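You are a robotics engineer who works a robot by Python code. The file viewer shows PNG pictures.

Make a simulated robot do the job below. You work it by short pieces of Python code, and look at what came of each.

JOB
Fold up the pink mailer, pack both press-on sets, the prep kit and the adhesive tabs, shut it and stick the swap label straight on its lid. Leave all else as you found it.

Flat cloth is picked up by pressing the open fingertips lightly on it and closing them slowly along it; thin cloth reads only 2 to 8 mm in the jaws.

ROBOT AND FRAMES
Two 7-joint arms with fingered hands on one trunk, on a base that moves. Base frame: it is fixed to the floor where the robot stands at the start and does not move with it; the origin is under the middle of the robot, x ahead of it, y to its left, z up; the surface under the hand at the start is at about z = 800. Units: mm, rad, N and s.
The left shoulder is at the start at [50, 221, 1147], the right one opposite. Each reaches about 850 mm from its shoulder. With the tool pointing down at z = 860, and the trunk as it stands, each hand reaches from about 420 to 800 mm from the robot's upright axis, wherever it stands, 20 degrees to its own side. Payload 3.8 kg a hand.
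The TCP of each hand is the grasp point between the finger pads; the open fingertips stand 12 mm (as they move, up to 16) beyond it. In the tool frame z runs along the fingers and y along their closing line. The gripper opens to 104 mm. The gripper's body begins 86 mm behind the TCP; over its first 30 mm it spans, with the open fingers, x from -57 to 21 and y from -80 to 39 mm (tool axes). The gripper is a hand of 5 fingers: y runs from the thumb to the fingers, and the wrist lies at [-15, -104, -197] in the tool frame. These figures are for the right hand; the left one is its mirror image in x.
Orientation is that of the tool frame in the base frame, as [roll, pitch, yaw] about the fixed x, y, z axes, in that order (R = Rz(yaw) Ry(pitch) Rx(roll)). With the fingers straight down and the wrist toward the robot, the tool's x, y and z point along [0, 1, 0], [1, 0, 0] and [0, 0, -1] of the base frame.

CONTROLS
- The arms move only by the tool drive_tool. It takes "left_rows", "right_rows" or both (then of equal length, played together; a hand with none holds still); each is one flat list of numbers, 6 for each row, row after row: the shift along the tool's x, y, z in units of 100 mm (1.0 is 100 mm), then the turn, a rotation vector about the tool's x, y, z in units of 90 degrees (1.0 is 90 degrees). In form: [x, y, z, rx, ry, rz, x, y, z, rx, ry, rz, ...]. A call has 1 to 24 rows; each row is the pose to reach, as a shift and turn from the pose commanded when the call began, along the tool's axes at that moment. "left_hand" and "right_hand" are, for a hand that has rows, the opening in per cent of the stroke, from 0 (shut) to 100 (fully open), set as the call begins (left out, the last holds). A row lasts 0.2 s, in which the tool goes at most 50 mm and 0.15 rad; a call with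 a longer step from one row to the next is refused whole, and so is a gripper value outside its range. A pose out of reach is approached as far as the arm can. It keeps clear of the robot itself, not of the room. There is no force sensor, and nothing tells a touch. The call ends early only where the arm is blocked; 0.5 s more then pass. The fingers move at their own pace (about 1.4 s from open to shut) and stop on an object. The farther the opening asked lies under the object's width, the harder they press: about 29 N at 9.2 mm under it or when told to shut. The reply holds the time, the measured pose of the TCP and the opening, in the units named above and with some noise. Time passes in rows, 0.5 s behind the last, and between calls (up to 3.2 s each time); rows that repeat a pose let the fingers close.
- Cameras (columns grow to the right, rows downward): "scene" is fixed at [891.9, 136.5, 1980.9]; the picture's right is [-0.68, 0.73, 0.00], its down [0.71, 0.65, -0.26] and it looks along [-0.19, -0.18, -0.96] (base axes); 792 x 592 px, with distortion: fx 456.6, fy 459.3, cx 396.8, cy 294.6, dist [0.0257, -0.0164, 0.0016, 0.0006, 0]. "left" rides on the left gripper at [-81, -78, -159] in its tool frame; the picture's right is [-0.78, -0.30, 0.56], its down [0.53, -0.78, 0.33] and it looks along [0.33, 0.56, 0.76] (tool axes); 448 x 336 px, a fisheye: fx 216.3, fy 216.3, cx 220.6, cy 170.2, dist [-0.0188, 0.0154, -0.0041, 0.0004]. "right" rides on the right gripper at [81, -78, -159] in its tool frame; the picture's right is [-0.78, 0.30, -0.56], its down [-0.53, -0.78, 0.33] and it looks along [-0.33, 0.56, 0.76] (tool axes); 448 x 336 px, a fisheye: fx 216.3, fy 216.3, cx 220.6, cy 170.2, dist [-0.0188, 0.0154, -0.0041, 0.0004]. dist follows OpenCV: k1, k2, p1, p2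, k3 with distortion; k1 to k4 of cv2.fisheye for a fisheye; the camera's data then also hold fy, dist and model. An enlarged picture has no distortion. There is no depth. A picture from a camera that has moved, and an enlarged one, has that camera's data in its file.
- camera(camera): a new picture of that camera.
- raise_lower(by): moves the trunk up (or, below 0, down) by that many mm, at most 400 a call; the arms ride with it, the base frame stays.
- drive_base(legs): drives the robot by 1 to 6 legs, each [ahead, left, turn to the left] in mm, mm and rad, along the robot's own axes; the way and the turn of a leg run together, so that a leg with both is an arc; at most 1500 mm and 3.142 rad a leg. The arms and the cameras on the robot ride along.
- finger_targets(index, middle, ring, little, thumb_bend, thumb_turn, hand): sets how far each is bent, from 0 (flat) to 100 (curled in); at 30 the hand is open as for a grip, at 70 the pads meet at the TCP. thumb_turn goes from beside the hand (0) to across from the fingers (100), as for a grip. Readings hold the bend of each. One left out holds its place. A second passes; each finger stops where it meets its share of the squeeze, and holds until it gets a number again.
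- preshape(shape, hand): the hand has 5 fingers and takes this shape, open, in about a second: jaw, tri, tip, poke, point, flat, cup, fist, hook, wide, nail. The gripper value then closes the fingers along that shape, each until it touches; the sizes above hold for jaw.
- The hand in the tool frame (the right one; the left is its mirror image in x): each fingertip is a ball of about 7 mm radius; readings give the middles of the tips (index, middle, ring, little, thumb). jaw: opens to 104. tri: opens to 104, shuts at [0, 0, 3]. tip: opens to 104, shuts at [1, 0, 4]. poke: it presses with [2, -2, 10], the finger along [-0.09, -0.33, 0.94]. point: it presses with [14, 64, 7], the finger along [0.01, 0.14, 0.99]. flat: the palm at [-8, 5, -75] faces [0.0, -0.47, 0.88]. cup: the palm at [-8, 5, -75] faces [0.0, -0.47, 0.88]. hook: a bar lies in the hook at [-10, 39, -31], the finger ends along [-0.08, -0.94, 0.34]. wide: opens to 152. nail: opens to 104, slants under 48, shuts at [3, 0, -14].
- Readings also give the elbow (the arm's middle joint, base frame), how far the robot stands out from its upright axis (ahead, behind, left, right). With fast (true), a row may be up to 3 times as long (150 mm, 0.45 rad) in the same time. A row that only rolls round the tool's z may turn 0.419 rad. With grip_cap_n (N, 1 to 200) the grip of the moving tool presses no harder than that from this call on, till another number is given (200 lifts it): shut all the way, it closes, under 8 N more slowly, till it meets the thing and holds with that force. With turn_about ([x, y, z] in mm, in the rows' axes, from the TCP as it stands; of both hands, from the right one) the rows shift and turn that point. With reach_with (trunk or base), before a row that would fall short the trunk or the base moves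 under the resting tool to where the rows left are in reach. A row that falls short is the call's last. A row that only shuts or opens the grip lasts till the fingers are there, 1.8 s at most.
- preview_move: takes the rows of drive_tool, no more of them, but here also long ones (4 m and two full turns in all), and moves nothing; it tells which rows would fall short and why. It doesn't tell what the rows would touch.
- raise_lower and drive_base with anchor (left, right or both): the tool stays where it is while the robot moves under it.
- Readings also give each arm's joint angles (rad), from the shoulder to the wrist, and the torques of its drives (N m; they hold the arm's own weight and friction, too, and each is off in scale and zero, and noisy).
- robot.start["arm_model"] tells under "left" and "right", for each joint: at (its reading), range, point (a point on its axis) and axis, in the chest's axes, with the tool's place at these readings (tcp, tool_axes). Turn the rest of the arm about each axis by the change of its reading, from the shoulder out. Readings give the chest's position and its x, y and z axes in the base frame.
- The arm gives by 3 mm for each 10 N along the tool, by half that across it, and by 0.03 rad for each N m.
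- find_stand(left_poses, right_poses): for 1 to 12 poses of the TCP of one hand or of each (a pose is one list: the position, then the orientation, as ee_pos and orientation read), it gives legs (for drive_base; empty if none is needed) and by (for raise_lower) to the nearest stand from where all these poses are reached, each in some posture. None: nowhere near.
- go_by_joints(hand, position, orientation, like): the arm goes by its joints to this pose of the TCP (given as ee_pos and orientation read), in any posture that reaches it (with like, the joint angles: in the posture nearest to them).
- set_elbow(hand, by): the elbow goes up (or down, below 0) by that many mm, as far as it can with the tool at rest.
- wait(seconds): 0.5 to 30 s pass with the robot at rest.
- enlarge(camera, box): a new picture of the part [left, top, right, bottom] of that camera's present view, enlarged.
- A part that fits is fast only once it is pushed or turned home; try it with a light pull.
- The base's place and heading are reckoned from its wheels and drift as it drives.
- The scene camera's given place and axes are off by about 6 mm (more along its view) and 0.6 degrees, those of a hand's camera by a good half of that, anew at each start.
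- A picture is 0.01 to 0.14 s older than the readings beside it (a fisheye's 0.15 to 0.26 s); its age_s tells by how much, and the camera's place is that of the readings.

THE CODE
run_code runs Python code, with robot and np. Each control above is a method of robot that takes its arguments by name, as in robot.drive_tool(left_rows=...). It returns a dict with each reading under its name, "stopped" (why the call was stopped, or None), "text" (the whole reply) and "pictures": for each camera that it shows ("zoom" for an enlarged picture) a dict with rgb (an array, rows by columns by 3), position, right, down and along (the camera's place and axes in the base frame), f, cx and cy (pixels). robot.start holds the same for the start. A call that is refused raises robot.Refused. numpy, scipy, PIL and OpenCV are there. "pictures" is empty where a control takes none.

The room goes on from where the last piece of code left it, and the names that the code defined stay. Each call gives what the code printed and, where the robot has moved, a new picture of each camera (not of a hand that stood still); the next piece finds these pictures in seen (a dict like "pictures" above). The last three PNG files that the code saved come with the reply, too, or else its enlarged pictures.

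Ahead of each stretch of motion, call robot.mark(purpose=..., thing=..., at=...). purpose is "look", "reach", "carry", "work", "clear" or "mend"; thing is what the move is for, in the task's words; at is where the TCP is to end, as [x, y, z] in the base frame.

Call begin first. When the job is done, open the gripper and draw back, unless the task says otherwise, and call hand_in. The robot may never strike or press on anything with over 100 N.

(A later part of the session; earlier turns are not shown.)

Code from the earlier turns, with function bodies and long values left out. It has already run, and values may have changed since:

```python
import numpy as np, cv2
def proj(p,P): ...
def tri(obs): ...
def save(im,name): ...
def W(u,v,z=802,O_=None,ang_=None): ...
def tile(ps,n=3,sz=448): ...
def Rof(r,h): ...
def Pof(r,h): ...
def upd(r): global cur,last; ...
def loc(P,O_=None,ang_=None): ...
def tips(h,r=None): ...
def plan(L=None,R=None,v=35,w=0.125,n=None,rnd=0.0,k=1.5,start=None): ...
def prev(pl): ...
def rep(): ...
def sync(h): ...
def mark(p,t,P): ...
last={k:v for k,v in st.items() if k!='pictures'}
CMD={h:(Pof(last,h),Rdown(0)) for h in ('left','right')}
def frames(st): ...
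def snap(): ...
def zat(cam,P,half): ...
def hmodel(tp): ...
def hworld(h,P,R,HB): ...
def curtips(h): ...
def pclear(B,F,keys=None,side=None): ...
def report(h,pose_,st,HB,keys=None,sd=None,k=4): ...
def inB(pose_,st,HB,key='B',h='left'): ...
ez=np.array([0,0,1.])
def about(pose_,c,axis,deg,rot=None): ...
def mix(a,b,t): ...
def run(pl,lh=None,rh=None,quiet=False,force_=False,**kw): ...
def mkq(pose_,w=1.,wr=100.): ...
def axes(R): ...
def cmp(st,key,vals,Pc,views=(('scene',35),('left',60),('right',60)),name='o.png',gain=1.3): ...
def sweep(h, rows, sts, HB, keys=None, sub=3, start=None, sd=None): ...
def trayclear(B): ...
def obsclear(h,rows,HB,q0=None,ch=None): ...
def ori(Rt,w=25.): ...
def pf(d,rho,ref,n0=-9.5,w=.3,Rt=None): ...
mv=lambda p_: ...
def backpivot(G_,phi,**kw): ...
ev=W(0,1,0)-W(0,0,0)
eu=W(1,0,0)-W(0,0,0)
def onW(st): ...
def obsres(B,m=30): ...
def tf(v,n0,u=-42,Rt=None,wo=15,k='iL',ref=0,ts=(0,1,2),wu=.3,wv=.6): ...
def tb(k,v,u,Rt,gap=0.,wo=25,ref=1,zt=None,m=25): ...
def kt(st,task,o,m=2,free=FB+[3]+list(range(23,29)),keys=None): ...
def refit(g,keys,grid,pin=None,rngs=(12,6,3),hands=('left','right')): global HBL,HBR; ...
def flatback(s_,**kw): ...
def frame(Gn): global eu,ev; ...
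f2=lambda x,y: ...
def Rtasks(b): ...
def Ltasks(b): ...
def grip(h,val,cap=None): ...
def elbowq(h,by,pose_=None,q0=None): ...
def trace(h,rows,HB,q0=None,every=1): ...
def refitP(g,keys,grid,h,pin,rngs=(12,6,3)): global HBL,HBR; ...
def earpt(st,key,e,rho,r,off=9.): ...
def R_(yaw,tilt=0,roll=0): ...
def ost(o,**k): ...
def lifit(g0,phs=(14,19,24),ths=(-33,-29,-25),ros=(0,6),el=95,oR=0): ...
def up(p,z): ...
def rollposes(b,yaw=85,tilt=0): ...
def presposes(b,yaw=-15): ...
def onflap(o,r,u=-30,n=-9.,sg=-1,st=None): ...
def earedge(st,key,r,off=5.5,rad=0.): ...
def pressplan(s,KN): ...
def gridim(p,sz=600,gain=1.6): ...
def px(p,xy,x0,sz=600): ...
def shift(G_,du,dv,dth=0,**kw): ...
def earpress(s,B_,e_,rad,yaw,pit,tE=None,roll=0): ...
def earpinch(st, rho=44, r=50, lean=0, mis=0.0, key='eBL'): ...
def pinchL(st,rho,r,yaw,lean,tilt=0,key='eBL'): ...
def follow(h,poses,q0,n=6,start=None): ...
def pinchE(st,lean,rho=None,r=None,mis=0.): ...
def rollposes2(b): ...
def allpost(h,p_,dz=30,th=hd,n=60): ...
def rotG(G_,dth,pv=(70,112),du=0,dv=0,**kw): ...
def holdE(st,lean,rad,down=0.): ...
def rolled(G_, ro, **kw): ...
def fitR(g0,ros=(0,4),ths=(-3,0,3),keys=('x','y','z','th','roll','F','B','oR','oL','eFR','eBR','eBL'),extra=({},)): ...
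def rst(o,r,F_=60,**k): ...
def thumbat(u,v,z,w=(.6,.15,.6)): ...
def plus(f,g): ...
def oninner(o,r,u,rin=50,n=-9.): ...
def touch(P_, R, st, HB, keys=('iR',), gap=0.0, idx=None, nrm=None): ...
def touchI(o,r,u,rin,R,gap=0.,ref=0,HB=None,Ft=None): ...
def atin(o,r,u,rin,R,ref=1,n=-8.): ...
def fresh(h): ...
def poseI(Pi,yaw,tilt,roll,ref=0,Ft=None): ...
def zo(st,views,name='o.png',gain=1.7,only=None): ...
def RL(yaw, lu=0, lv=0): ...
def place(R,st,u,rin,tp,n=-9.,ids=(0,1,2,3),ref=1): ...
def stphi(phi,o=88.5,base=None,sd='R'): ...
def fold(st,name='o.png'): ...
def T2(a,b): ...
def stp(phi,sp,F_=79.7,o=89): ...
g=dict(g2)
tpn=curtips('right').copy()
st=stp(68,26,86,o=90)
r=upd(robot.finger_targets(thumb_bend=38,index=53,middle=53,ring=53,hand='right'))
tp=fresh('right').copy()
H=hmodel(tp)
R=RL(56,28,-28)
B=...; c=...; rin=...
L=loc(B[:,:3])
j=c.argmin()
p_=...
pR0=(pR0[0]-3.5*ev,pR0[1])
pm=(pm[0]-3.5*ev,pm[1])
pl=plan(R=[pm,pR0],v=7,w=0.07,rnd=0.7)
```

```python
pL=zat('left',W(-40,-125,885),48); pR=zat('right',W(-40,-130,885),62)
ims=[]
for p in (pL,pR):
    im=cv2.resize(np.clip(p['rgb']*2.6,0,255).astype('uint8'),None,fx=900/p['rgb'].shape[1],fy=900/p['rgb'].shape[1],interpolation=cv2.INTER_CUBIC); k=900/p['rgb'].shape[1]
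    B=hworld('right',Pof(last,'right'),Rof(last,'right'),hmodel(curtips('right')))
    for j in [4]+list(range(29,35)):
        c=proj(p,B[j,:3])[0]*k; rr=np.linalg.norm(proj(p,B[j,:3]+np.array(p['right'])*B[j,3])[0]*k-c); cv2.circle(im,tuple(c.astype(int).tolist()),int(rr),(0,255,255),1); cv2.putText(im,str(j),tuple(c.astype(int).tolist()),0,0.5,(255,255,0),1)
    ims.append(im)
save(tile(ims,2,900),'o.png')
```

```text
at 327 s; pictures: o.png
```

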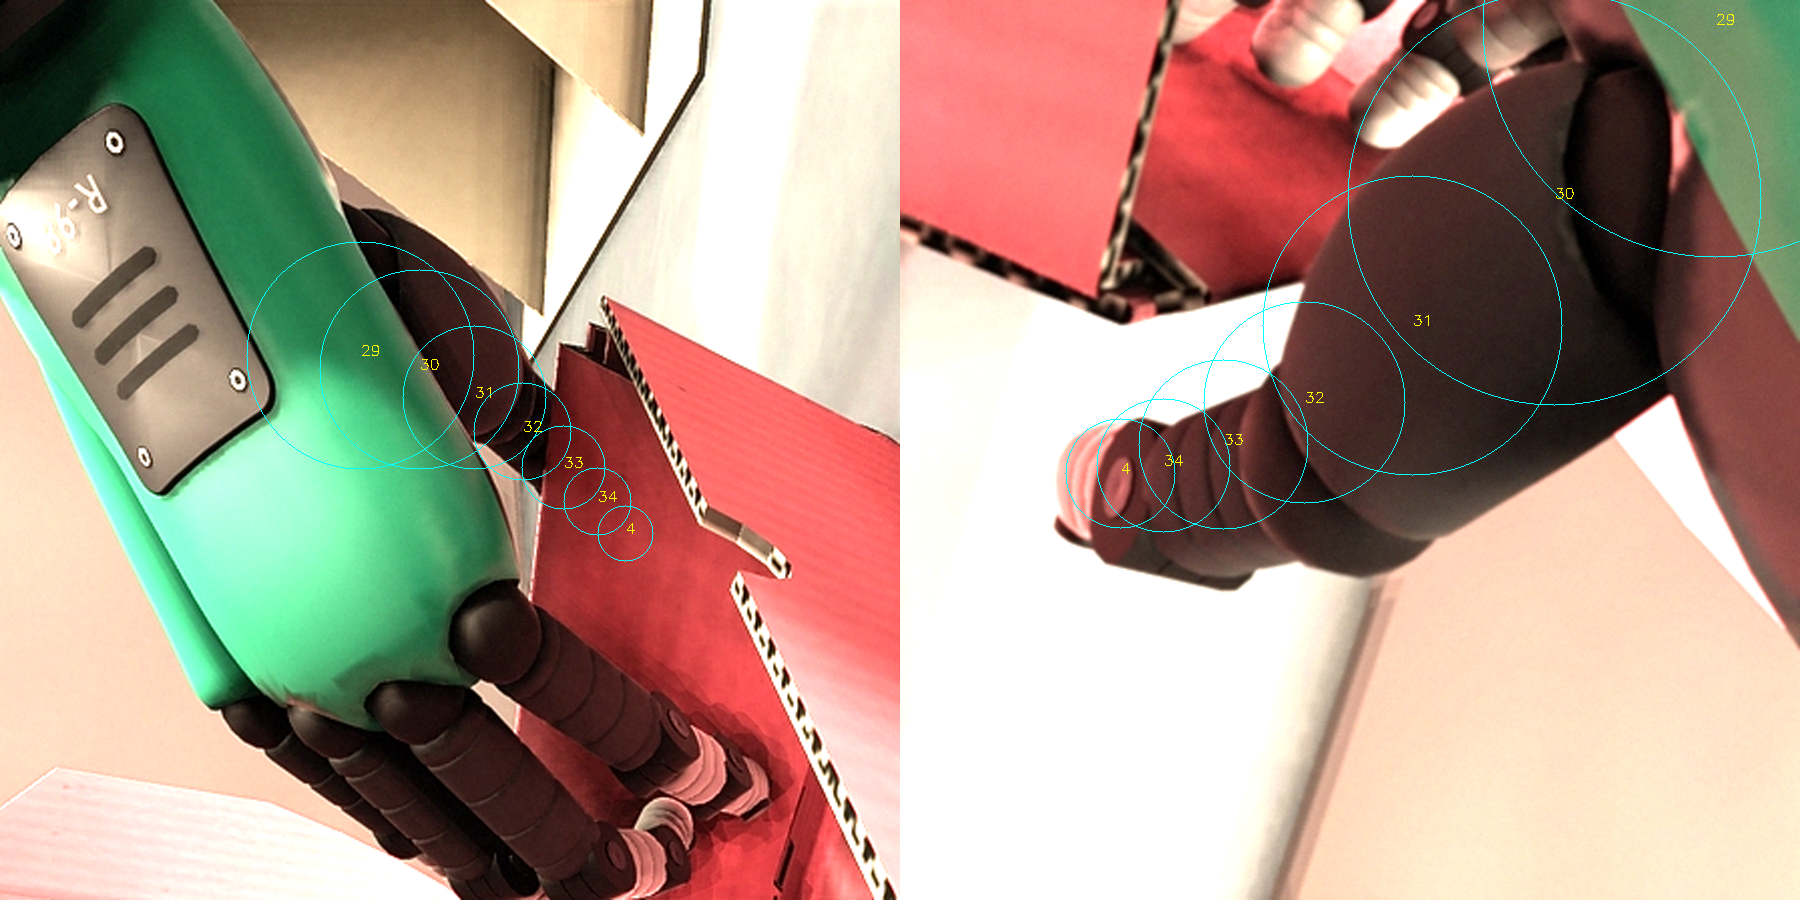

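```python
kL=pL['rgb'].shape[1]/900; kR=pR['rgb'].shape[1]/900
Pc,Rc=Pof(last,'right'),Rof(last,'right')
for nm,a,b in (('MCP',(500,405),(1345,475)),('meta mid',(440,320),(1470,330)),('CMC',(350,255),(1625,220))):
    X,res=tri([(pL,np.array(a)*kL),(pR,(np.array(b)-[900,0])*kR)]); print(nm,loc(X).round(1),res,'tool',((X-Pc)@Rc).round(1),'dist',np.linalg.norm(X-pR['position']).round(), 'px/mm',(pR['f']/kR/np.linalg.norm(X-pR['position'])).round(2))
```

```text
MCP [ -51.7 -135.7  892. ] [1.2 1.2] tool [ -2.6 -48.4 -46.7] dist 143.0 px/mm 8.72
meta mid [ -68.4 -113.8  905.9] [0.4 0.4] tool [  8.  -40.1 -74.5] dist 118.0 px/mm 10.55
CMC [-76.6 -99.8 919.7] [1.8 1.8] tool [  9.9 -34.4 -95. ] dist 105.0 px/mm 11.79
at 327 s; pictures: none, as the robot has not moved
```

```python
P0,R0=CMD['right']
pa=(P0+5*eu+1*ev+[0,0,-5],R0); pb=(P0+6*eu+6*ev+[0,0,-19],R0)
run(plan(R=[pa,pb],v=4.5,rnd=0.5))
print(fresh('right').round(1)); print(loc(tips('right')).round())
snap(); fold(stp(70,28,86,o=90))
```

```text
L loc [ 17.3 106.2 837. ] dev [ 0.6 -1.  17.3] drot [ 0.1 -0.9  0.2] open 0.2 q [ 0.72  1.23 -0.85  1.45  2.04 -0.78 -1.9 ] elb [ 292.  411. 1090.]
R loc [  -2.7 -111.1  836.2] dev [-0.5 -4.1 10.7] drot [0.5 0.4 0.6] open 53.4 q [ 1.43 -0.08 -1.77  1.22 -2.5   0.98 -2.88] elb [ 235. -269. 1099.]
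  sign clr 59 chest [-5.7, -2.0, 1183.6] t 328.5 stopped None
[[  8.6  26.3   5.4]
 [-12.5  28.6   3.4]
 [-32.9  28.7   1.3]
 [-45.5  45.5 -15.5]
 [ -4.5 -40.3   3.3]]
[[   6.  -88.  823.]
 [  22.  -92.  837.]
 [  36.  -97.  850.]
 [  46.  -80.  868.]
 [ -17. -148.  843.]]
at 329 s; pictures: scene, right, o.png
```

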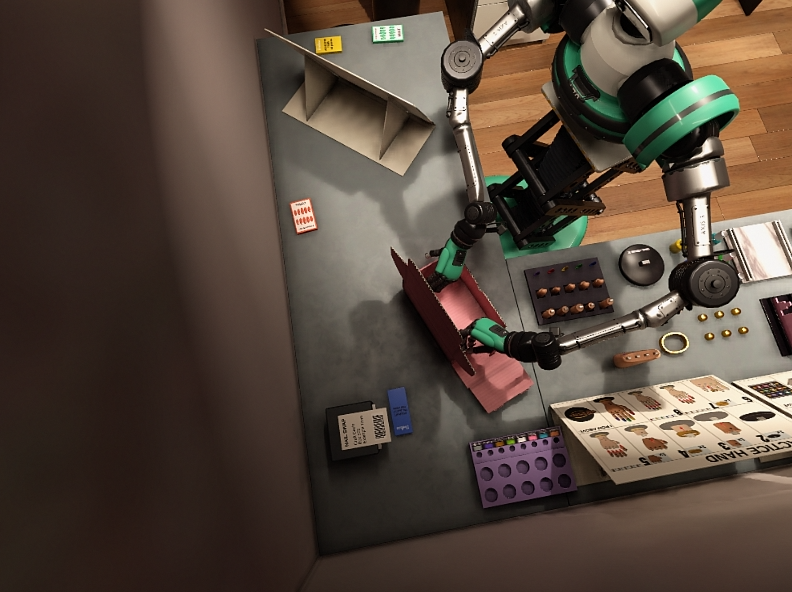

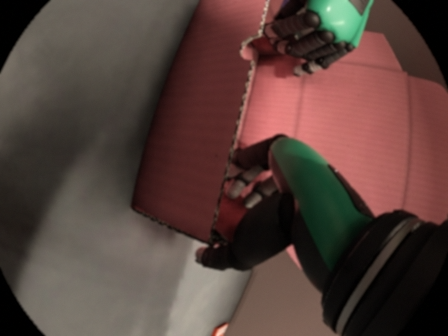

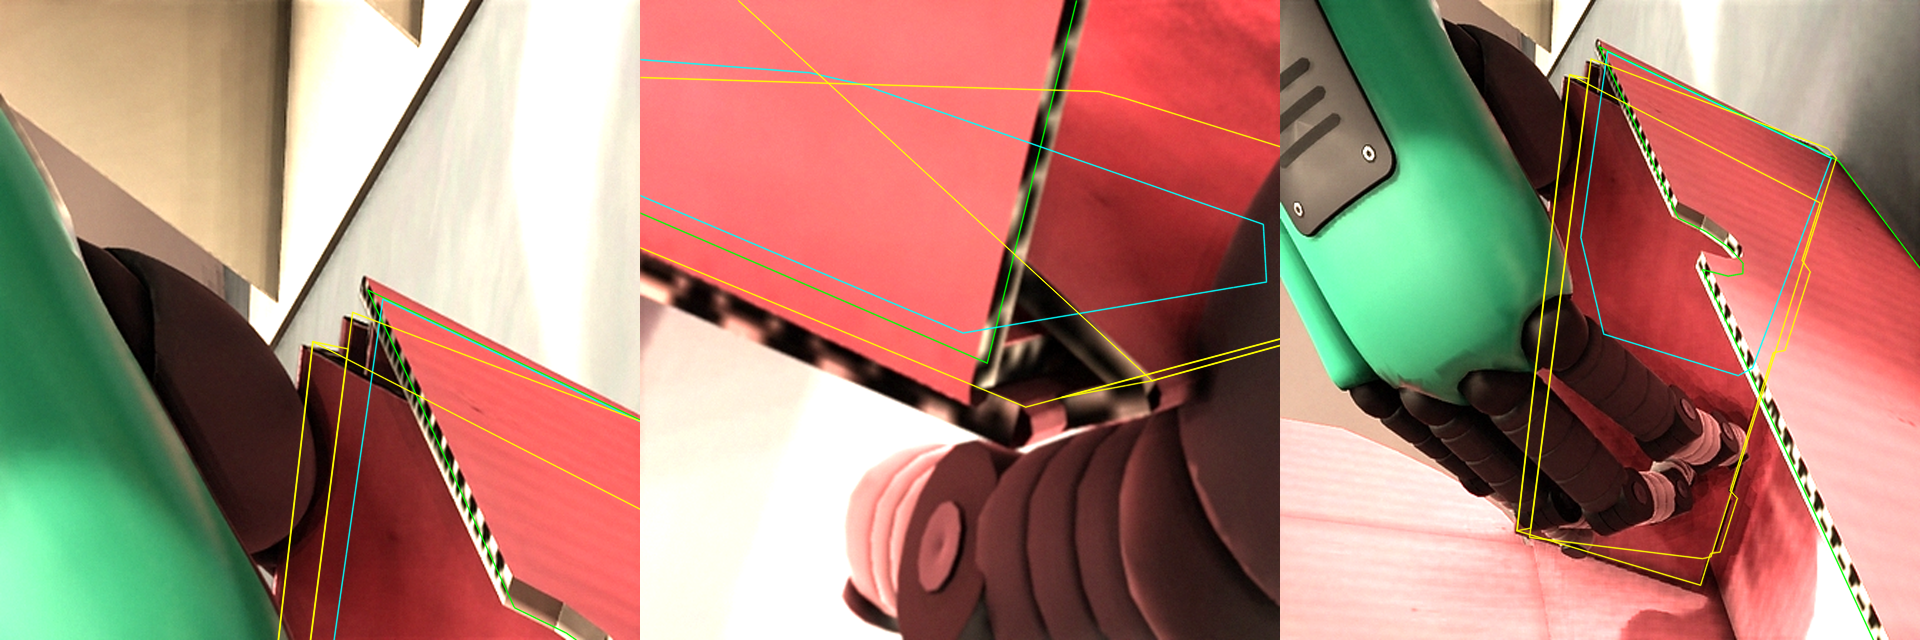

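```python
pc=(pb[0]+6*ev+[0,0,-11],R0)
run(plan(R=[pc],v=4))
print(fresh('right').round(1)); print(loc(tips('right')).round())
snap(); fold(stp(70,28,86,o=90))
```

```text
L loc [ 17.2 106.  837.1] dev [ 0.5 -1.1 17.4] drot [ 0.  -1.2  0.3] open 0.2 q [ 0.72  1.22 -0.85  1.45  2.04 -0.78 -1.9 ] elb [ 294.  411. 1091.]
R loc [  -4.1 -105.3  831.5] dev [-1.8 -4.3 17. ] drot [0.9 0.6 0.8] open 58.3 q [ 1.37 -0.1  -1.71  1.18 -2.54  0.99 -2.94] elb [ 234. -266. 1089.]
  sign clr 62 chest [-7.3, -1.3, 1183.1] t 330.0 stopped None
[[  7.5  25.3   6.4]
 [-12.   28.2   3.1]
 [-33.5  27.6   0.7]
 [-46.   45.2 -14.9]
 [-10.6 -45.6   1.5]]
[[   5.  -84.  818.]
 [  20.  -86.  832.]
 [  34.  -92.  847.]
 [  45.  -75.  864.]
 [ -17. -149.  844.]]
at 330 s; pictures: scene, right, o.png
```

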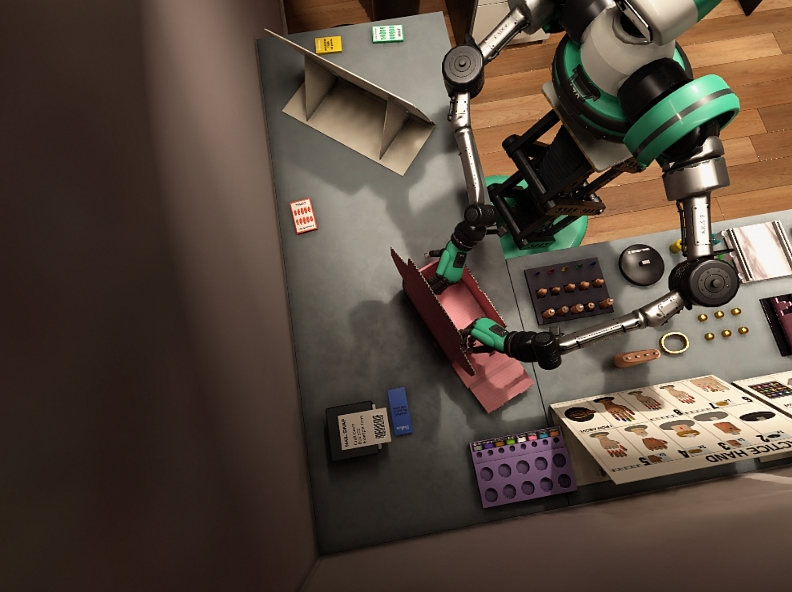

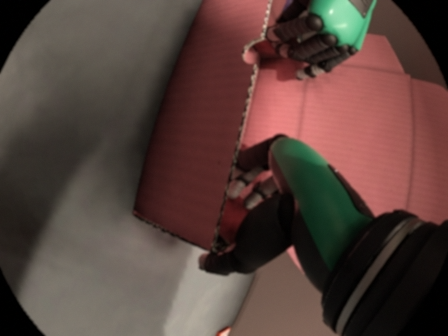

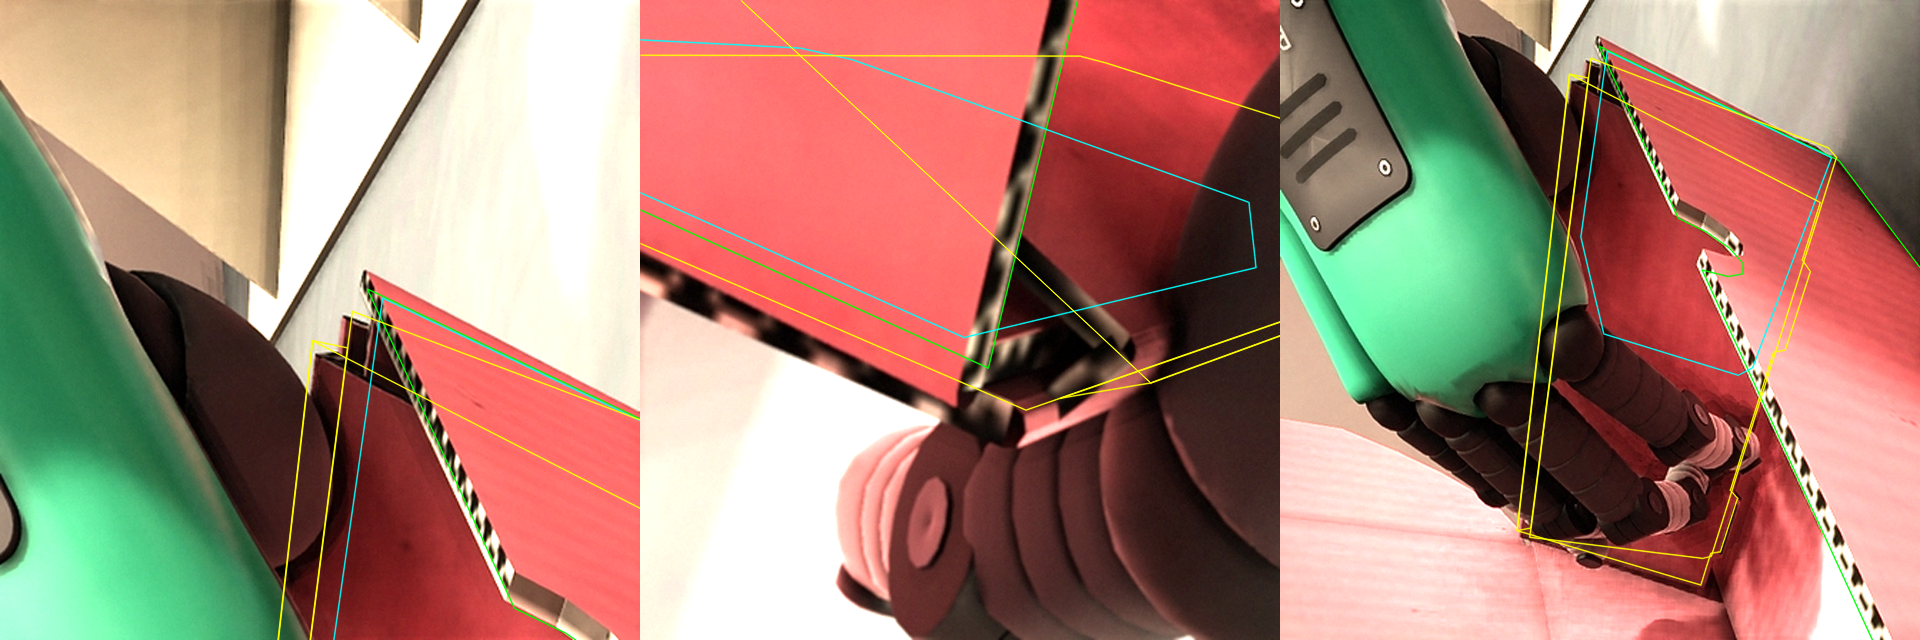

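```python
r=upd(robot.finger_targets(index=74,middle=74,ring=74,hand='right')); print(r['right_bend'],r['stopped'])
print(fresh('right').round(1)); print(loc(tips('right')).round()); rep()
snap(); fold(stp(80,60,85,o=90))
```

```text
[74.0, 73.0, 71.0, 41.0, 42.0, 100.0] None
[[  3.4  -2.6  -1.4]
 [-10.2   0.3  -3. ]
 [-28.    5.2  -4.2]
 [-44.3  45.3 -15. ]
 [-10.9 -50.    1.3]]
[[  -9. -105.  831.]
 [   2. -105.  840.]
 [  17. -106.  850.]
 [  43.  -72.  863.]
 [ -19. -151.  844.]]
L loc [ 17.2 106.4 837.1] dev [ 0.4 -0.7 17.4] drot [ 0.  -1.2  0.3] open 0.2 q [ 0.72  1.22 -0.85  1.45  2.04 -0.78 -1.9 ] elb [ 294.  411. 1091.]
R loc [  -4.2 -103.8  831.3] dev [-2.  -2.8 16.8] drot [1.  0.4 1.9] open 34.1 q [ 1.37 -0.09 -1.71  1.19 -2.55  0.98 -2.94] elb [ 235. -265. 1088.]
  sign clr 61 chest [-6.9, -0.9, 1183.1] t 331.3 stopped None
at 331 s; pictures: scene, right, o.png
```

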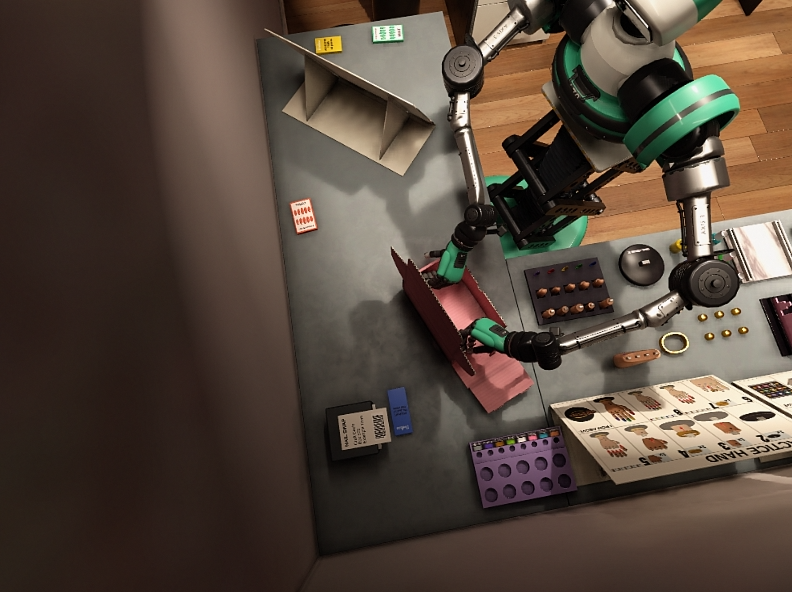

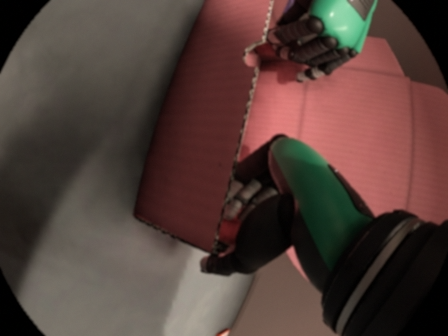

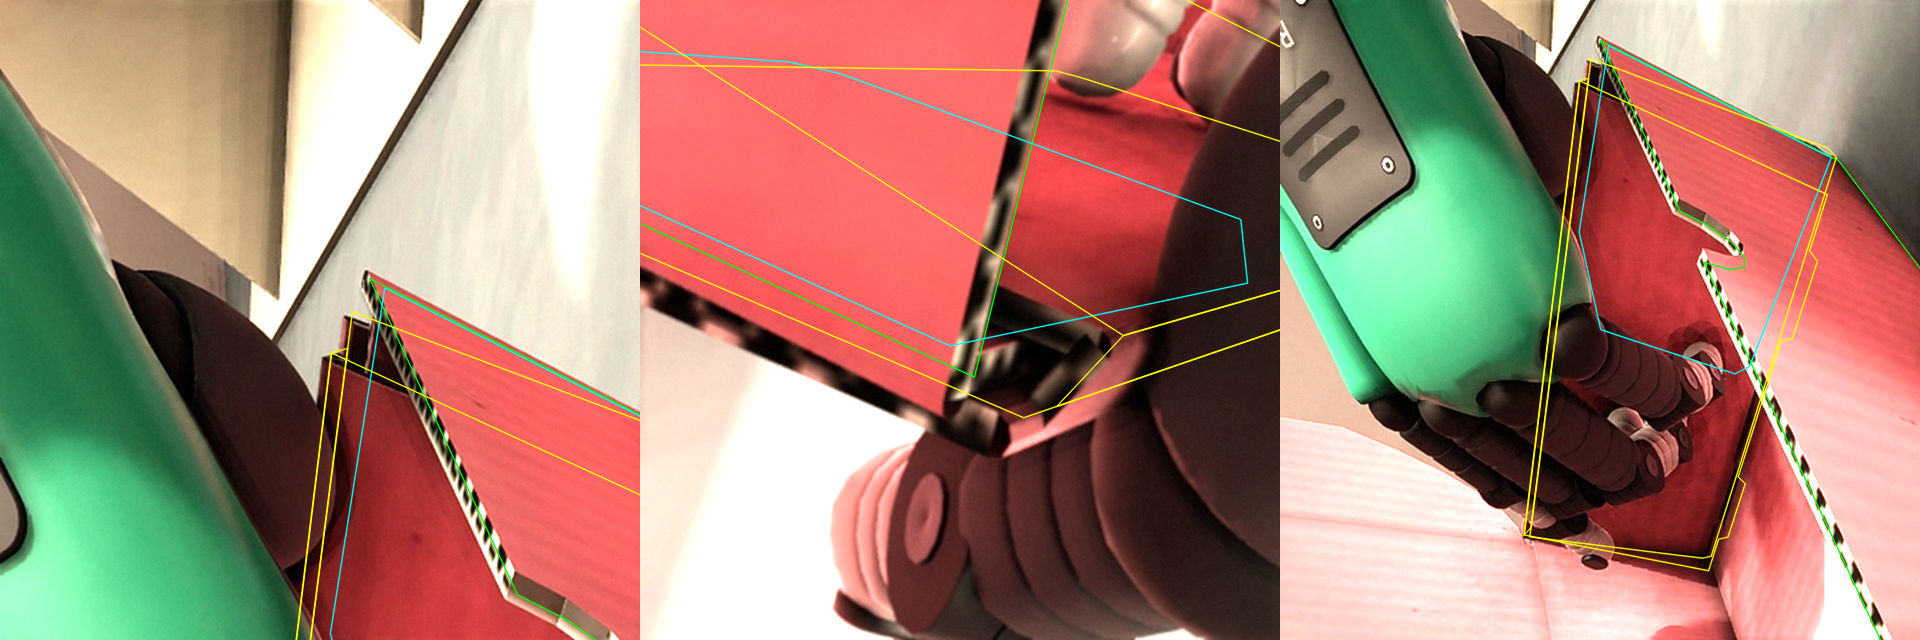

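```python
def raw(views,name='o.png',gain=2.4,sz=640):
    ims=[]
    for c,P_,hf in views:
        p=zat(c,P_,hf); ims.append(cv2.resize(np.clip(p['rgb']*float(gain),0,255).astype('uint8'),None,fx=sz/p['rgb'].shape[1],fy=sz/p['rgb'].shape[1],interpolation=cv2.INTER_CUBIC))
    save(tile(ims,min(3,len(ims)),sz),name)
raw([('left',W(40,-112,805),20),('scene',W(-30,-110,805),22),('scene',W(20,-110,810),30)],gain=3)
```

```text
at 331 s; pictures: o.png
```

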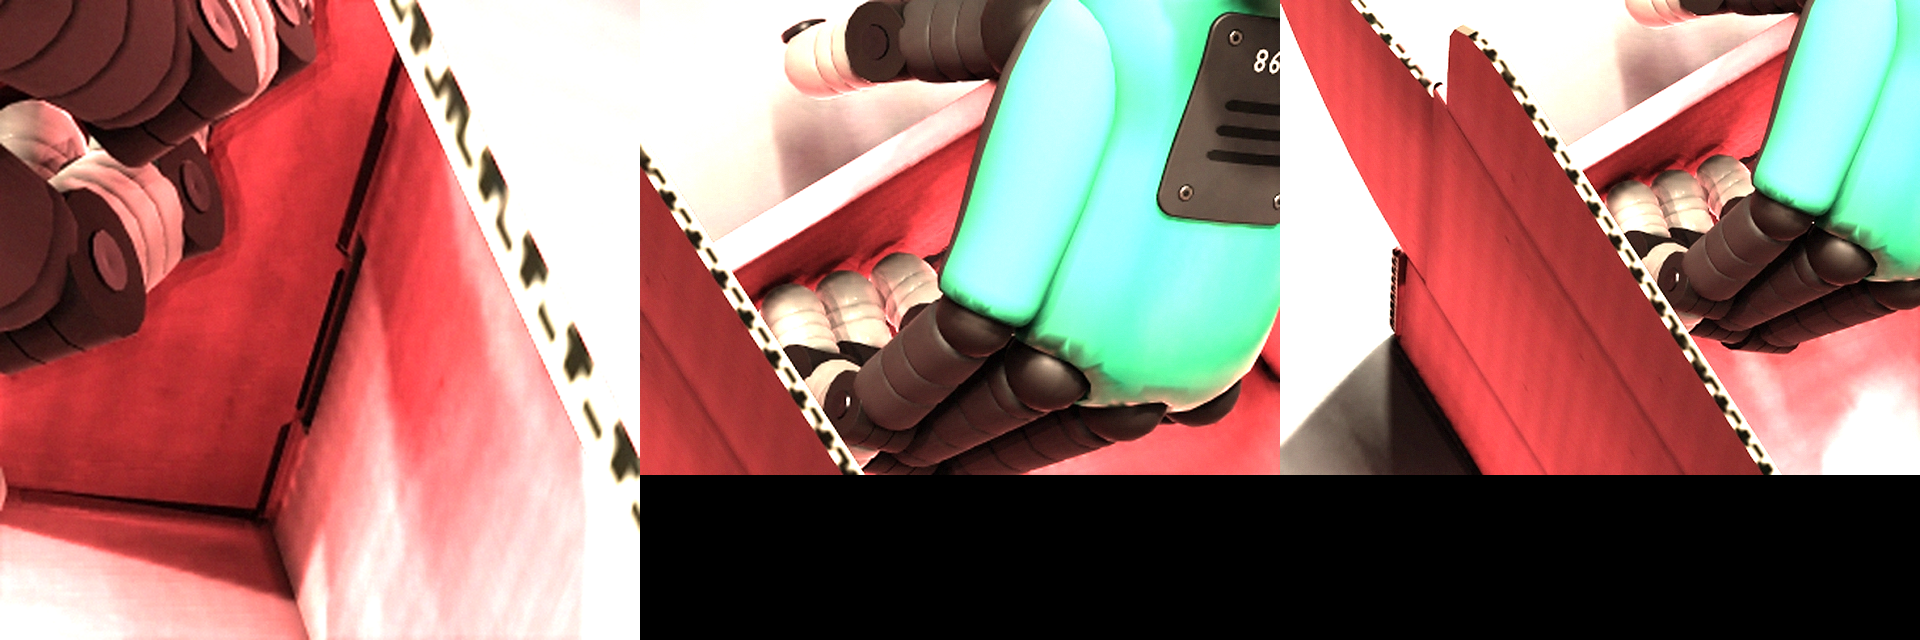

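```python
pd=(pc[0]+1*ev+[0,0,-8],R0)
run(plan(R=[pd],v=3.5))
print(fresh('right').round(1)); print(loc(tips('right')).round())
snap(); raw([('left',W(40,-112,805),20),('right',W(-72,-115,872),26),('left',W(-72,-115,877),22)],gain=3)
```

```text
TEXT ['stopped in row 4 (right hand): the arm was blocked; the commanded pose is now the measured one']
STOPPED stopped in row 4 (right hand): the arm was blocked; the commanded pose is now the measured one
L loc [ 23.  109.6 839. ] dev [ 6.3  2.5 19.3] drot [-0.3 -1.4  0.5] open 0.2 q [ 0.72  1.23 -0.84  1.45  2.04 -0.78 -1.9 ] elb [ 290.  411. 1091.]
R loc [  0.4 -98.3 832.8] dev [ 2.7  1.7 26.3] drot [2.2 1.6 4.3] open 34.5 q [ 1.38 -0.08 -1.71  1.2  -2.49  0.94 -3.  ] elb [ 236. -267. 1092.]
  sign clr 55 chest [-0.9, -0.1, 1181.7] t 332.7 stopped stopped in row 4 (right hand): the arm was blocked; the commanded pose is now the measured one
Traceback (most recent call last):
  File "code290", line 2, in <module>
    run(plan(R=[pd],v=3.5))
    ~~~^^^^^^^^^^^^^^^^^^^^
  File "code106", line 11, in run
    r=_run(pl,lh,rh,quiet,**kw)
  File "code21", line 15, in run
    print('STOPPED',r['stopped']); rep(); raise RuntimeError('stopped')
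                                          ^^^^^^^^^^^^^^^^^^^^^^^^^^^^^
RuntimeError: stopped
at 333 s; pictures: scene, right, left
```

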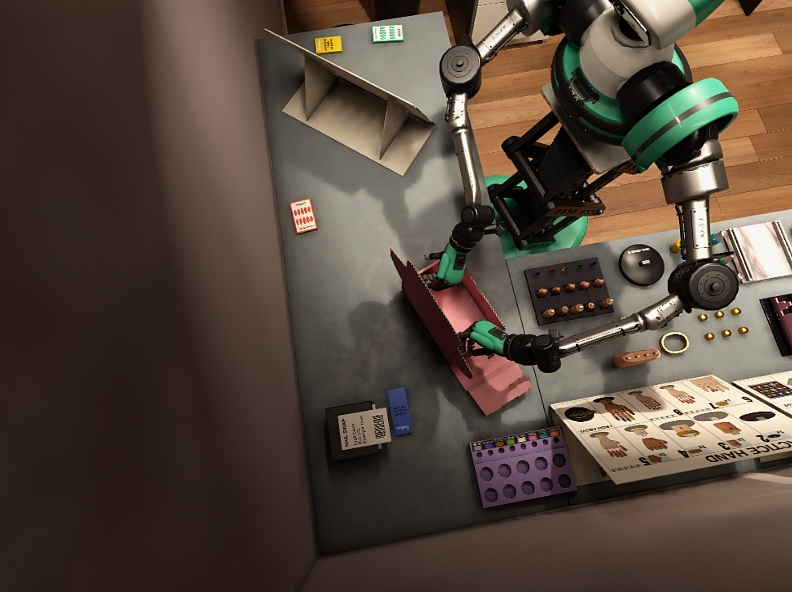

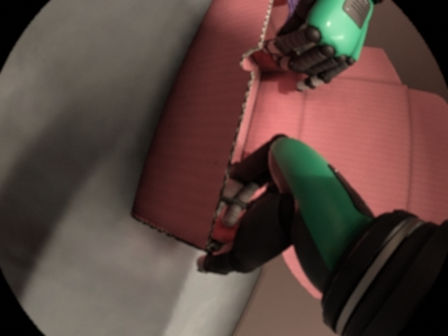

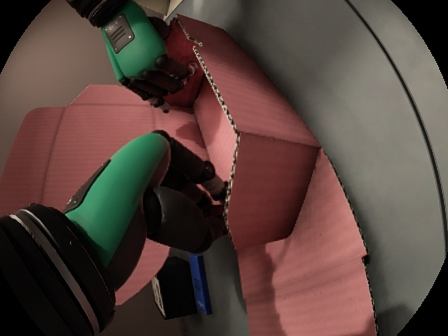

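```python
r=robot.preview_move(left_rows=[0.]*6,right_rows=[0.]*6); print(r['text'])
snap(); sync('left'); sync('right'); rep()
print(loc(tips('right')).round(),loc(tips('left')).round())
g2=refit(dict(stp(90,80,86,o=90),x=g['x']+4,y=g['y']+3),['x','y','th','F','B','oL','eFL'],{'th':(-18,-16),'F':(84,87)},rngs=(8,5,3))
frame(g2)
raw([('left',W(40,-112,805),20),('right',W(-72,-115,872),26),('left',W(-72,-115,877),22)],gain=3)
```

```text
every row is in reach
left fingertips at the last pose, as now bent (base frame): [[643.0, 156.0, 825.0], [661.0, 151.0, 836.0], [671.0, 149.0, 847.0], [668.0, 111.0, 866.0], [654.0, 165.0, 832.0]]
right fingertips at the last pose, as now bent (base frame): [[562.0, -37.0, 828.0], [576.0, -41.0, 835.0], [585.0, -47.0, 848.0], [623.0, -19.0, 858.0], [538.0, -80.0, 839.0]]
L loc [ 23.  109.6 839. ] dev [0. 0. 0.] drot [0. 0. 0.] open 0.2 q [ 0.72  1.23 -0.84  1.45  2.04 -0.78 -1.9 ] elb [ 290.  411. 1091.]
R loc [  0.4 -98.3 832.8] dev [0. 0. 0.] drot [0. 0. 0.] open 34.5 q [ 1.38 -0.08 -1.71  1.2  -2.49  0.94 -3.  ] elb [ 236. -267. 1092.]
  sign clr 55 chest [-0.9, -0.1, 1181.7] t 332.7 stopped stopped in row 4 (right hand): the arm was blocked; the commanded pose is now the measured one
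[[  -7.  -98.  832.]
 [   6. -102.  841.]
 [  21. -104.  853.]
 [  49.  -65.  862.]
 [ -14. -146.  843.]] [[ 17. 108. 832.]
 [ 36. 109. 843.]
 [ 46. 108. 854.]
 [ 53.  73. 873.]
 [ 26. 121. 838.]]
{'x': 603.0, 'y': 57.97, 'th': -16.67, 'F': 86.96, 'B': 88.9, 'oL': 11.12, 'eFL': 54.05} n 137 rms 0.77
at 333 s; pictures: scene, o.png
```

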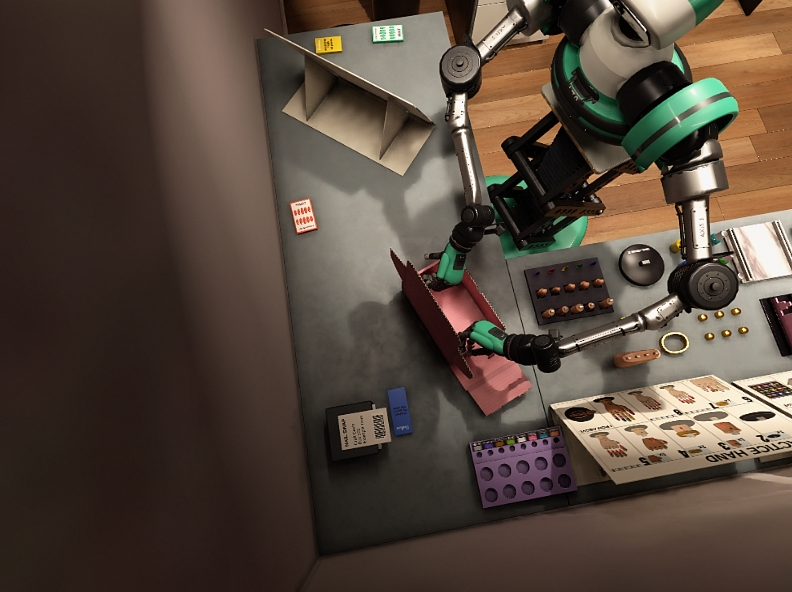

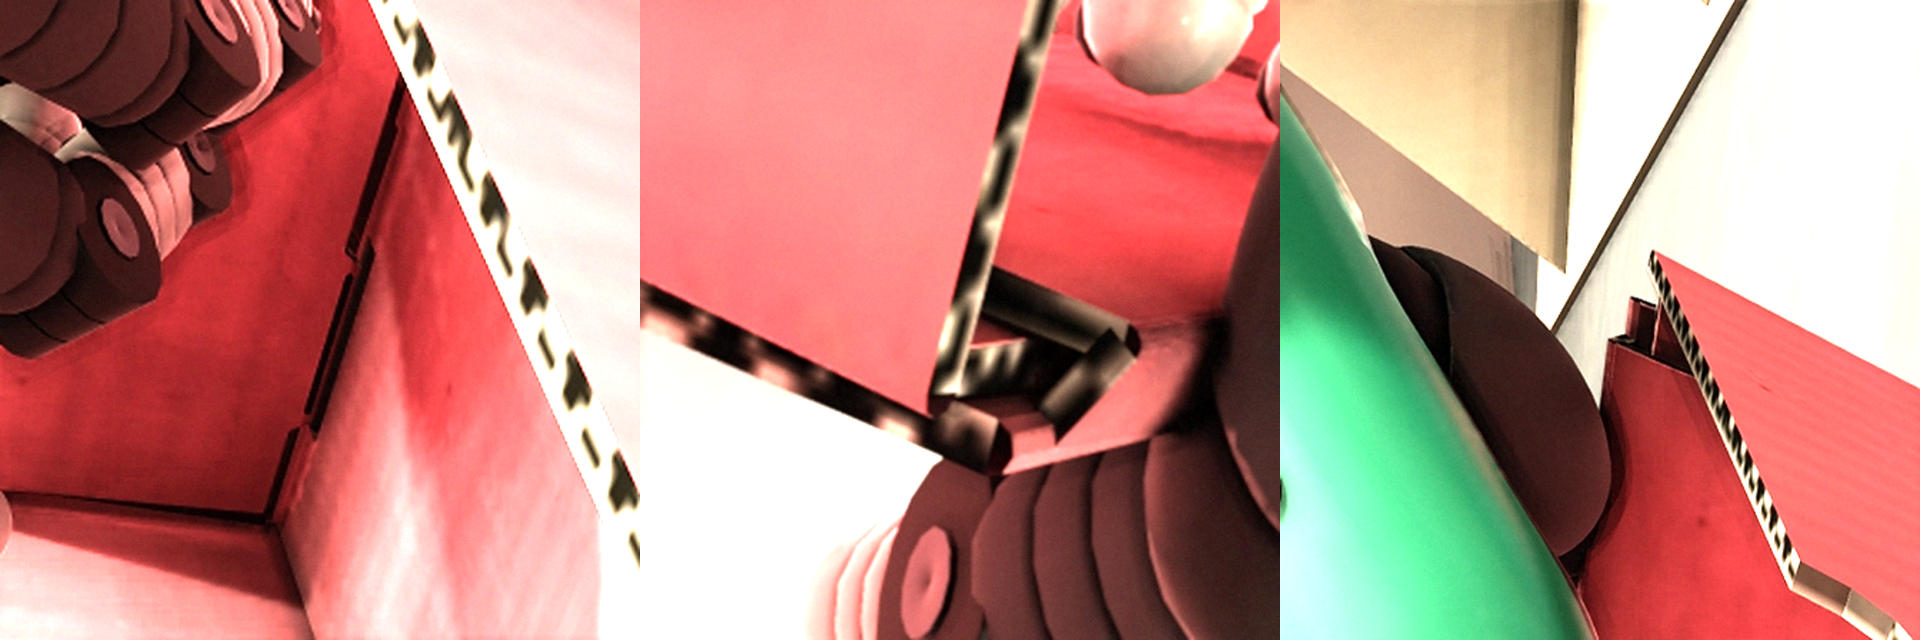

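```python
g=dict(g2); s=dict(g)
r=upd(robot.finger_targets(index=64,middle=64,ring=62,hand='right')); print(r['right_bend'],r['stopped'])
print(fresh('right').round(1)); print(loc(tips('right')).round()); rep()
snap(); raw([('left',W(40,-112,805),20),('right',W(-72,-115,872),26),('left',W(0,-112,850),50)],gain=3)
```

```text
[64.0, 63.0, 64.0, 41.0, 35.0, 100.0] None
[[  8.9  13.3   7.1]
 [ -8.   13.9   7.8]
 [-25.1  14.6   2.4]
 [-40.9  43.6 -10.4]
 [ -2.  -46.3   6. ]]
[[  -3.  -92.  822.]
 [  10.  -96.  831.]
 [  21.  -98.  845.]
 [  40.  -72.  860.]
 [ -21. -147.  839.]]
L loc [ 15.5 106.5 839.8] dev [-0.5 -1.3  0.8] drot [0. 0. 0.] open 0.2 q [ 0.72  1.22 -0.84  1.45  2.04 -0.78 -1.9 ] elb [ 291.  413. 1092.]
R loc [  -5.6 -103.3  835.2] dev [-1.  -3.   2.4] drot [-0.3 -0.1 -1.3] open 46.4 q [ 1.38 -0.08 -1.71  1.2  -2.5   0.96 -2.98] elb [ 233. -272. 1093.]
  sign clr 56 chest [-1.6, -0.8, 1183.8] t 334.2 stopped None
at 334 s; pictures: scene, right, o.png
```

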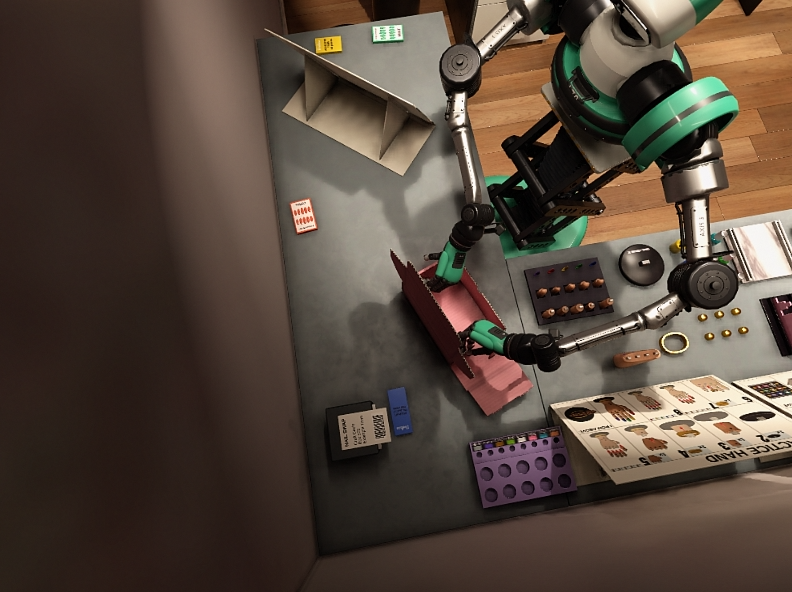

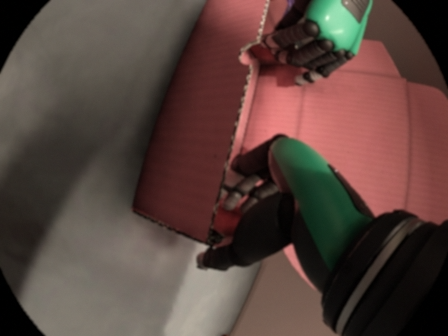

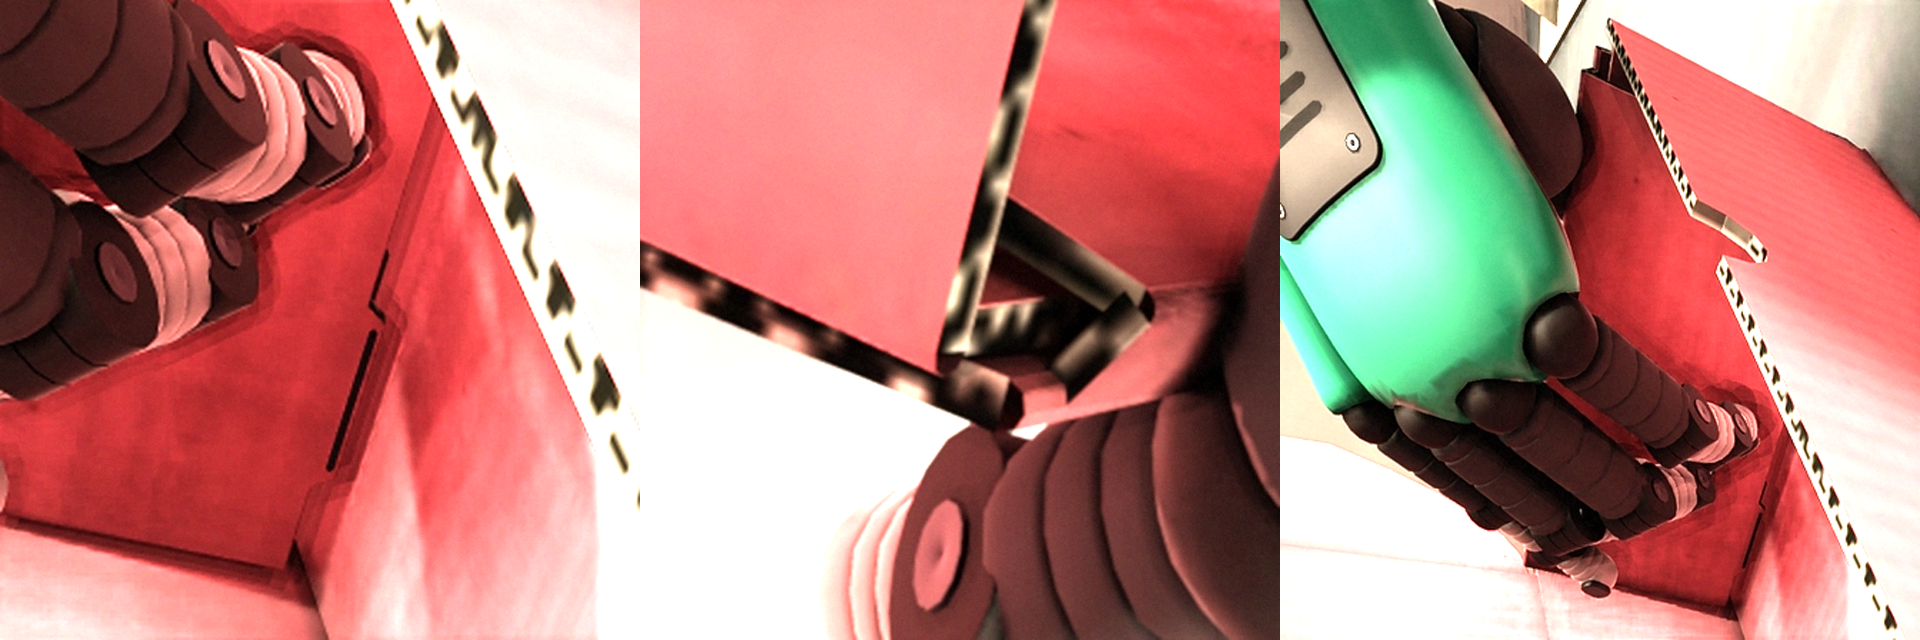

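```python
r=upd(robot.finger_targets(index=59,middle=59,ring=59,hand='right')); print(r['right_bend'])
tp=fresh('right').copy(); print(loc(tips('right')).round())
Pc_=Pof(last,'right')+Rof(last,'right')@np.array([3,-30,-58.]); print(loc(Pc_).round())
pe=about(CMD['right'],Pc_,ez,-2); pe=(pe[0]+2*ev+[0,0,-17],pe[1])
pl=plan(R=[pe],v=5); prev(pl)
run(pl,force_=True)
print(fresh('right').round(1)); print(loc(tips('right')).round())
snap(); raw([('left',W(40,-112,805),20),('right',W(-72,-115,872),26),('left',W(0,-112,850),50)],gain=3)
```

```text
[59.0, 62.0, 59.0, 41.0, 37.0, 100.0]
[[   0.  -84.  818.]
 [  11.  -95.  830.]
 [  23.  -93.  841.]
 [  40.  -71.  858.]
 [ -21. -150.  840.]]
[ -48. -106.  882.]
PREVIEW every row is in reach
right fingertips at the last pose, as now bent (base frame): [[581.0, -22.0, 801.0], [588.0, -34.0, 814.0], [601.0, -36.0, 824.0], [623.0, -21.0, 841.0], [541.0, -78.0, 823.0]]
L loc [ 14.  104.6 839. ] dev [-2.1 -3.1  0. ] drot [-0.1 -0.1 -0.1] open 0.2 q [ 0.72  1.22 -0.84  1.45  2.04 -0.78 -1.9 ] elb [ 292.  409. 1091.]
R loc [  -6.3 -101.2  829. ] dev [-1.9 -1.4 13.2] drot [-0.1  0.5 -0.6] open 62.3 q [ 1.37 -0.11 -1.71  1.15 -2.49  0.96 -2.97] elb [ 234. -260. 1086.]
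  sign clr 61 chest [-5.0, -1.9, 1184.1] t 337.1 stopped None
[[  8.5  19.9   8.6]
 [ -8.8  18.6   7.5]
 [-24.6  20.    3.5]
 [-41.2  43.2 -10.1]
 [-13.6 -54.    2. ]]
[[   0.  -84.  814.]
 [  12.  -90.  825.]
 [  23.  -92.  837.]
 [  40.  -72.  854.]
 [ -19. -153.  844.]]
at 337 s; pictures: scene, right, o.png
```

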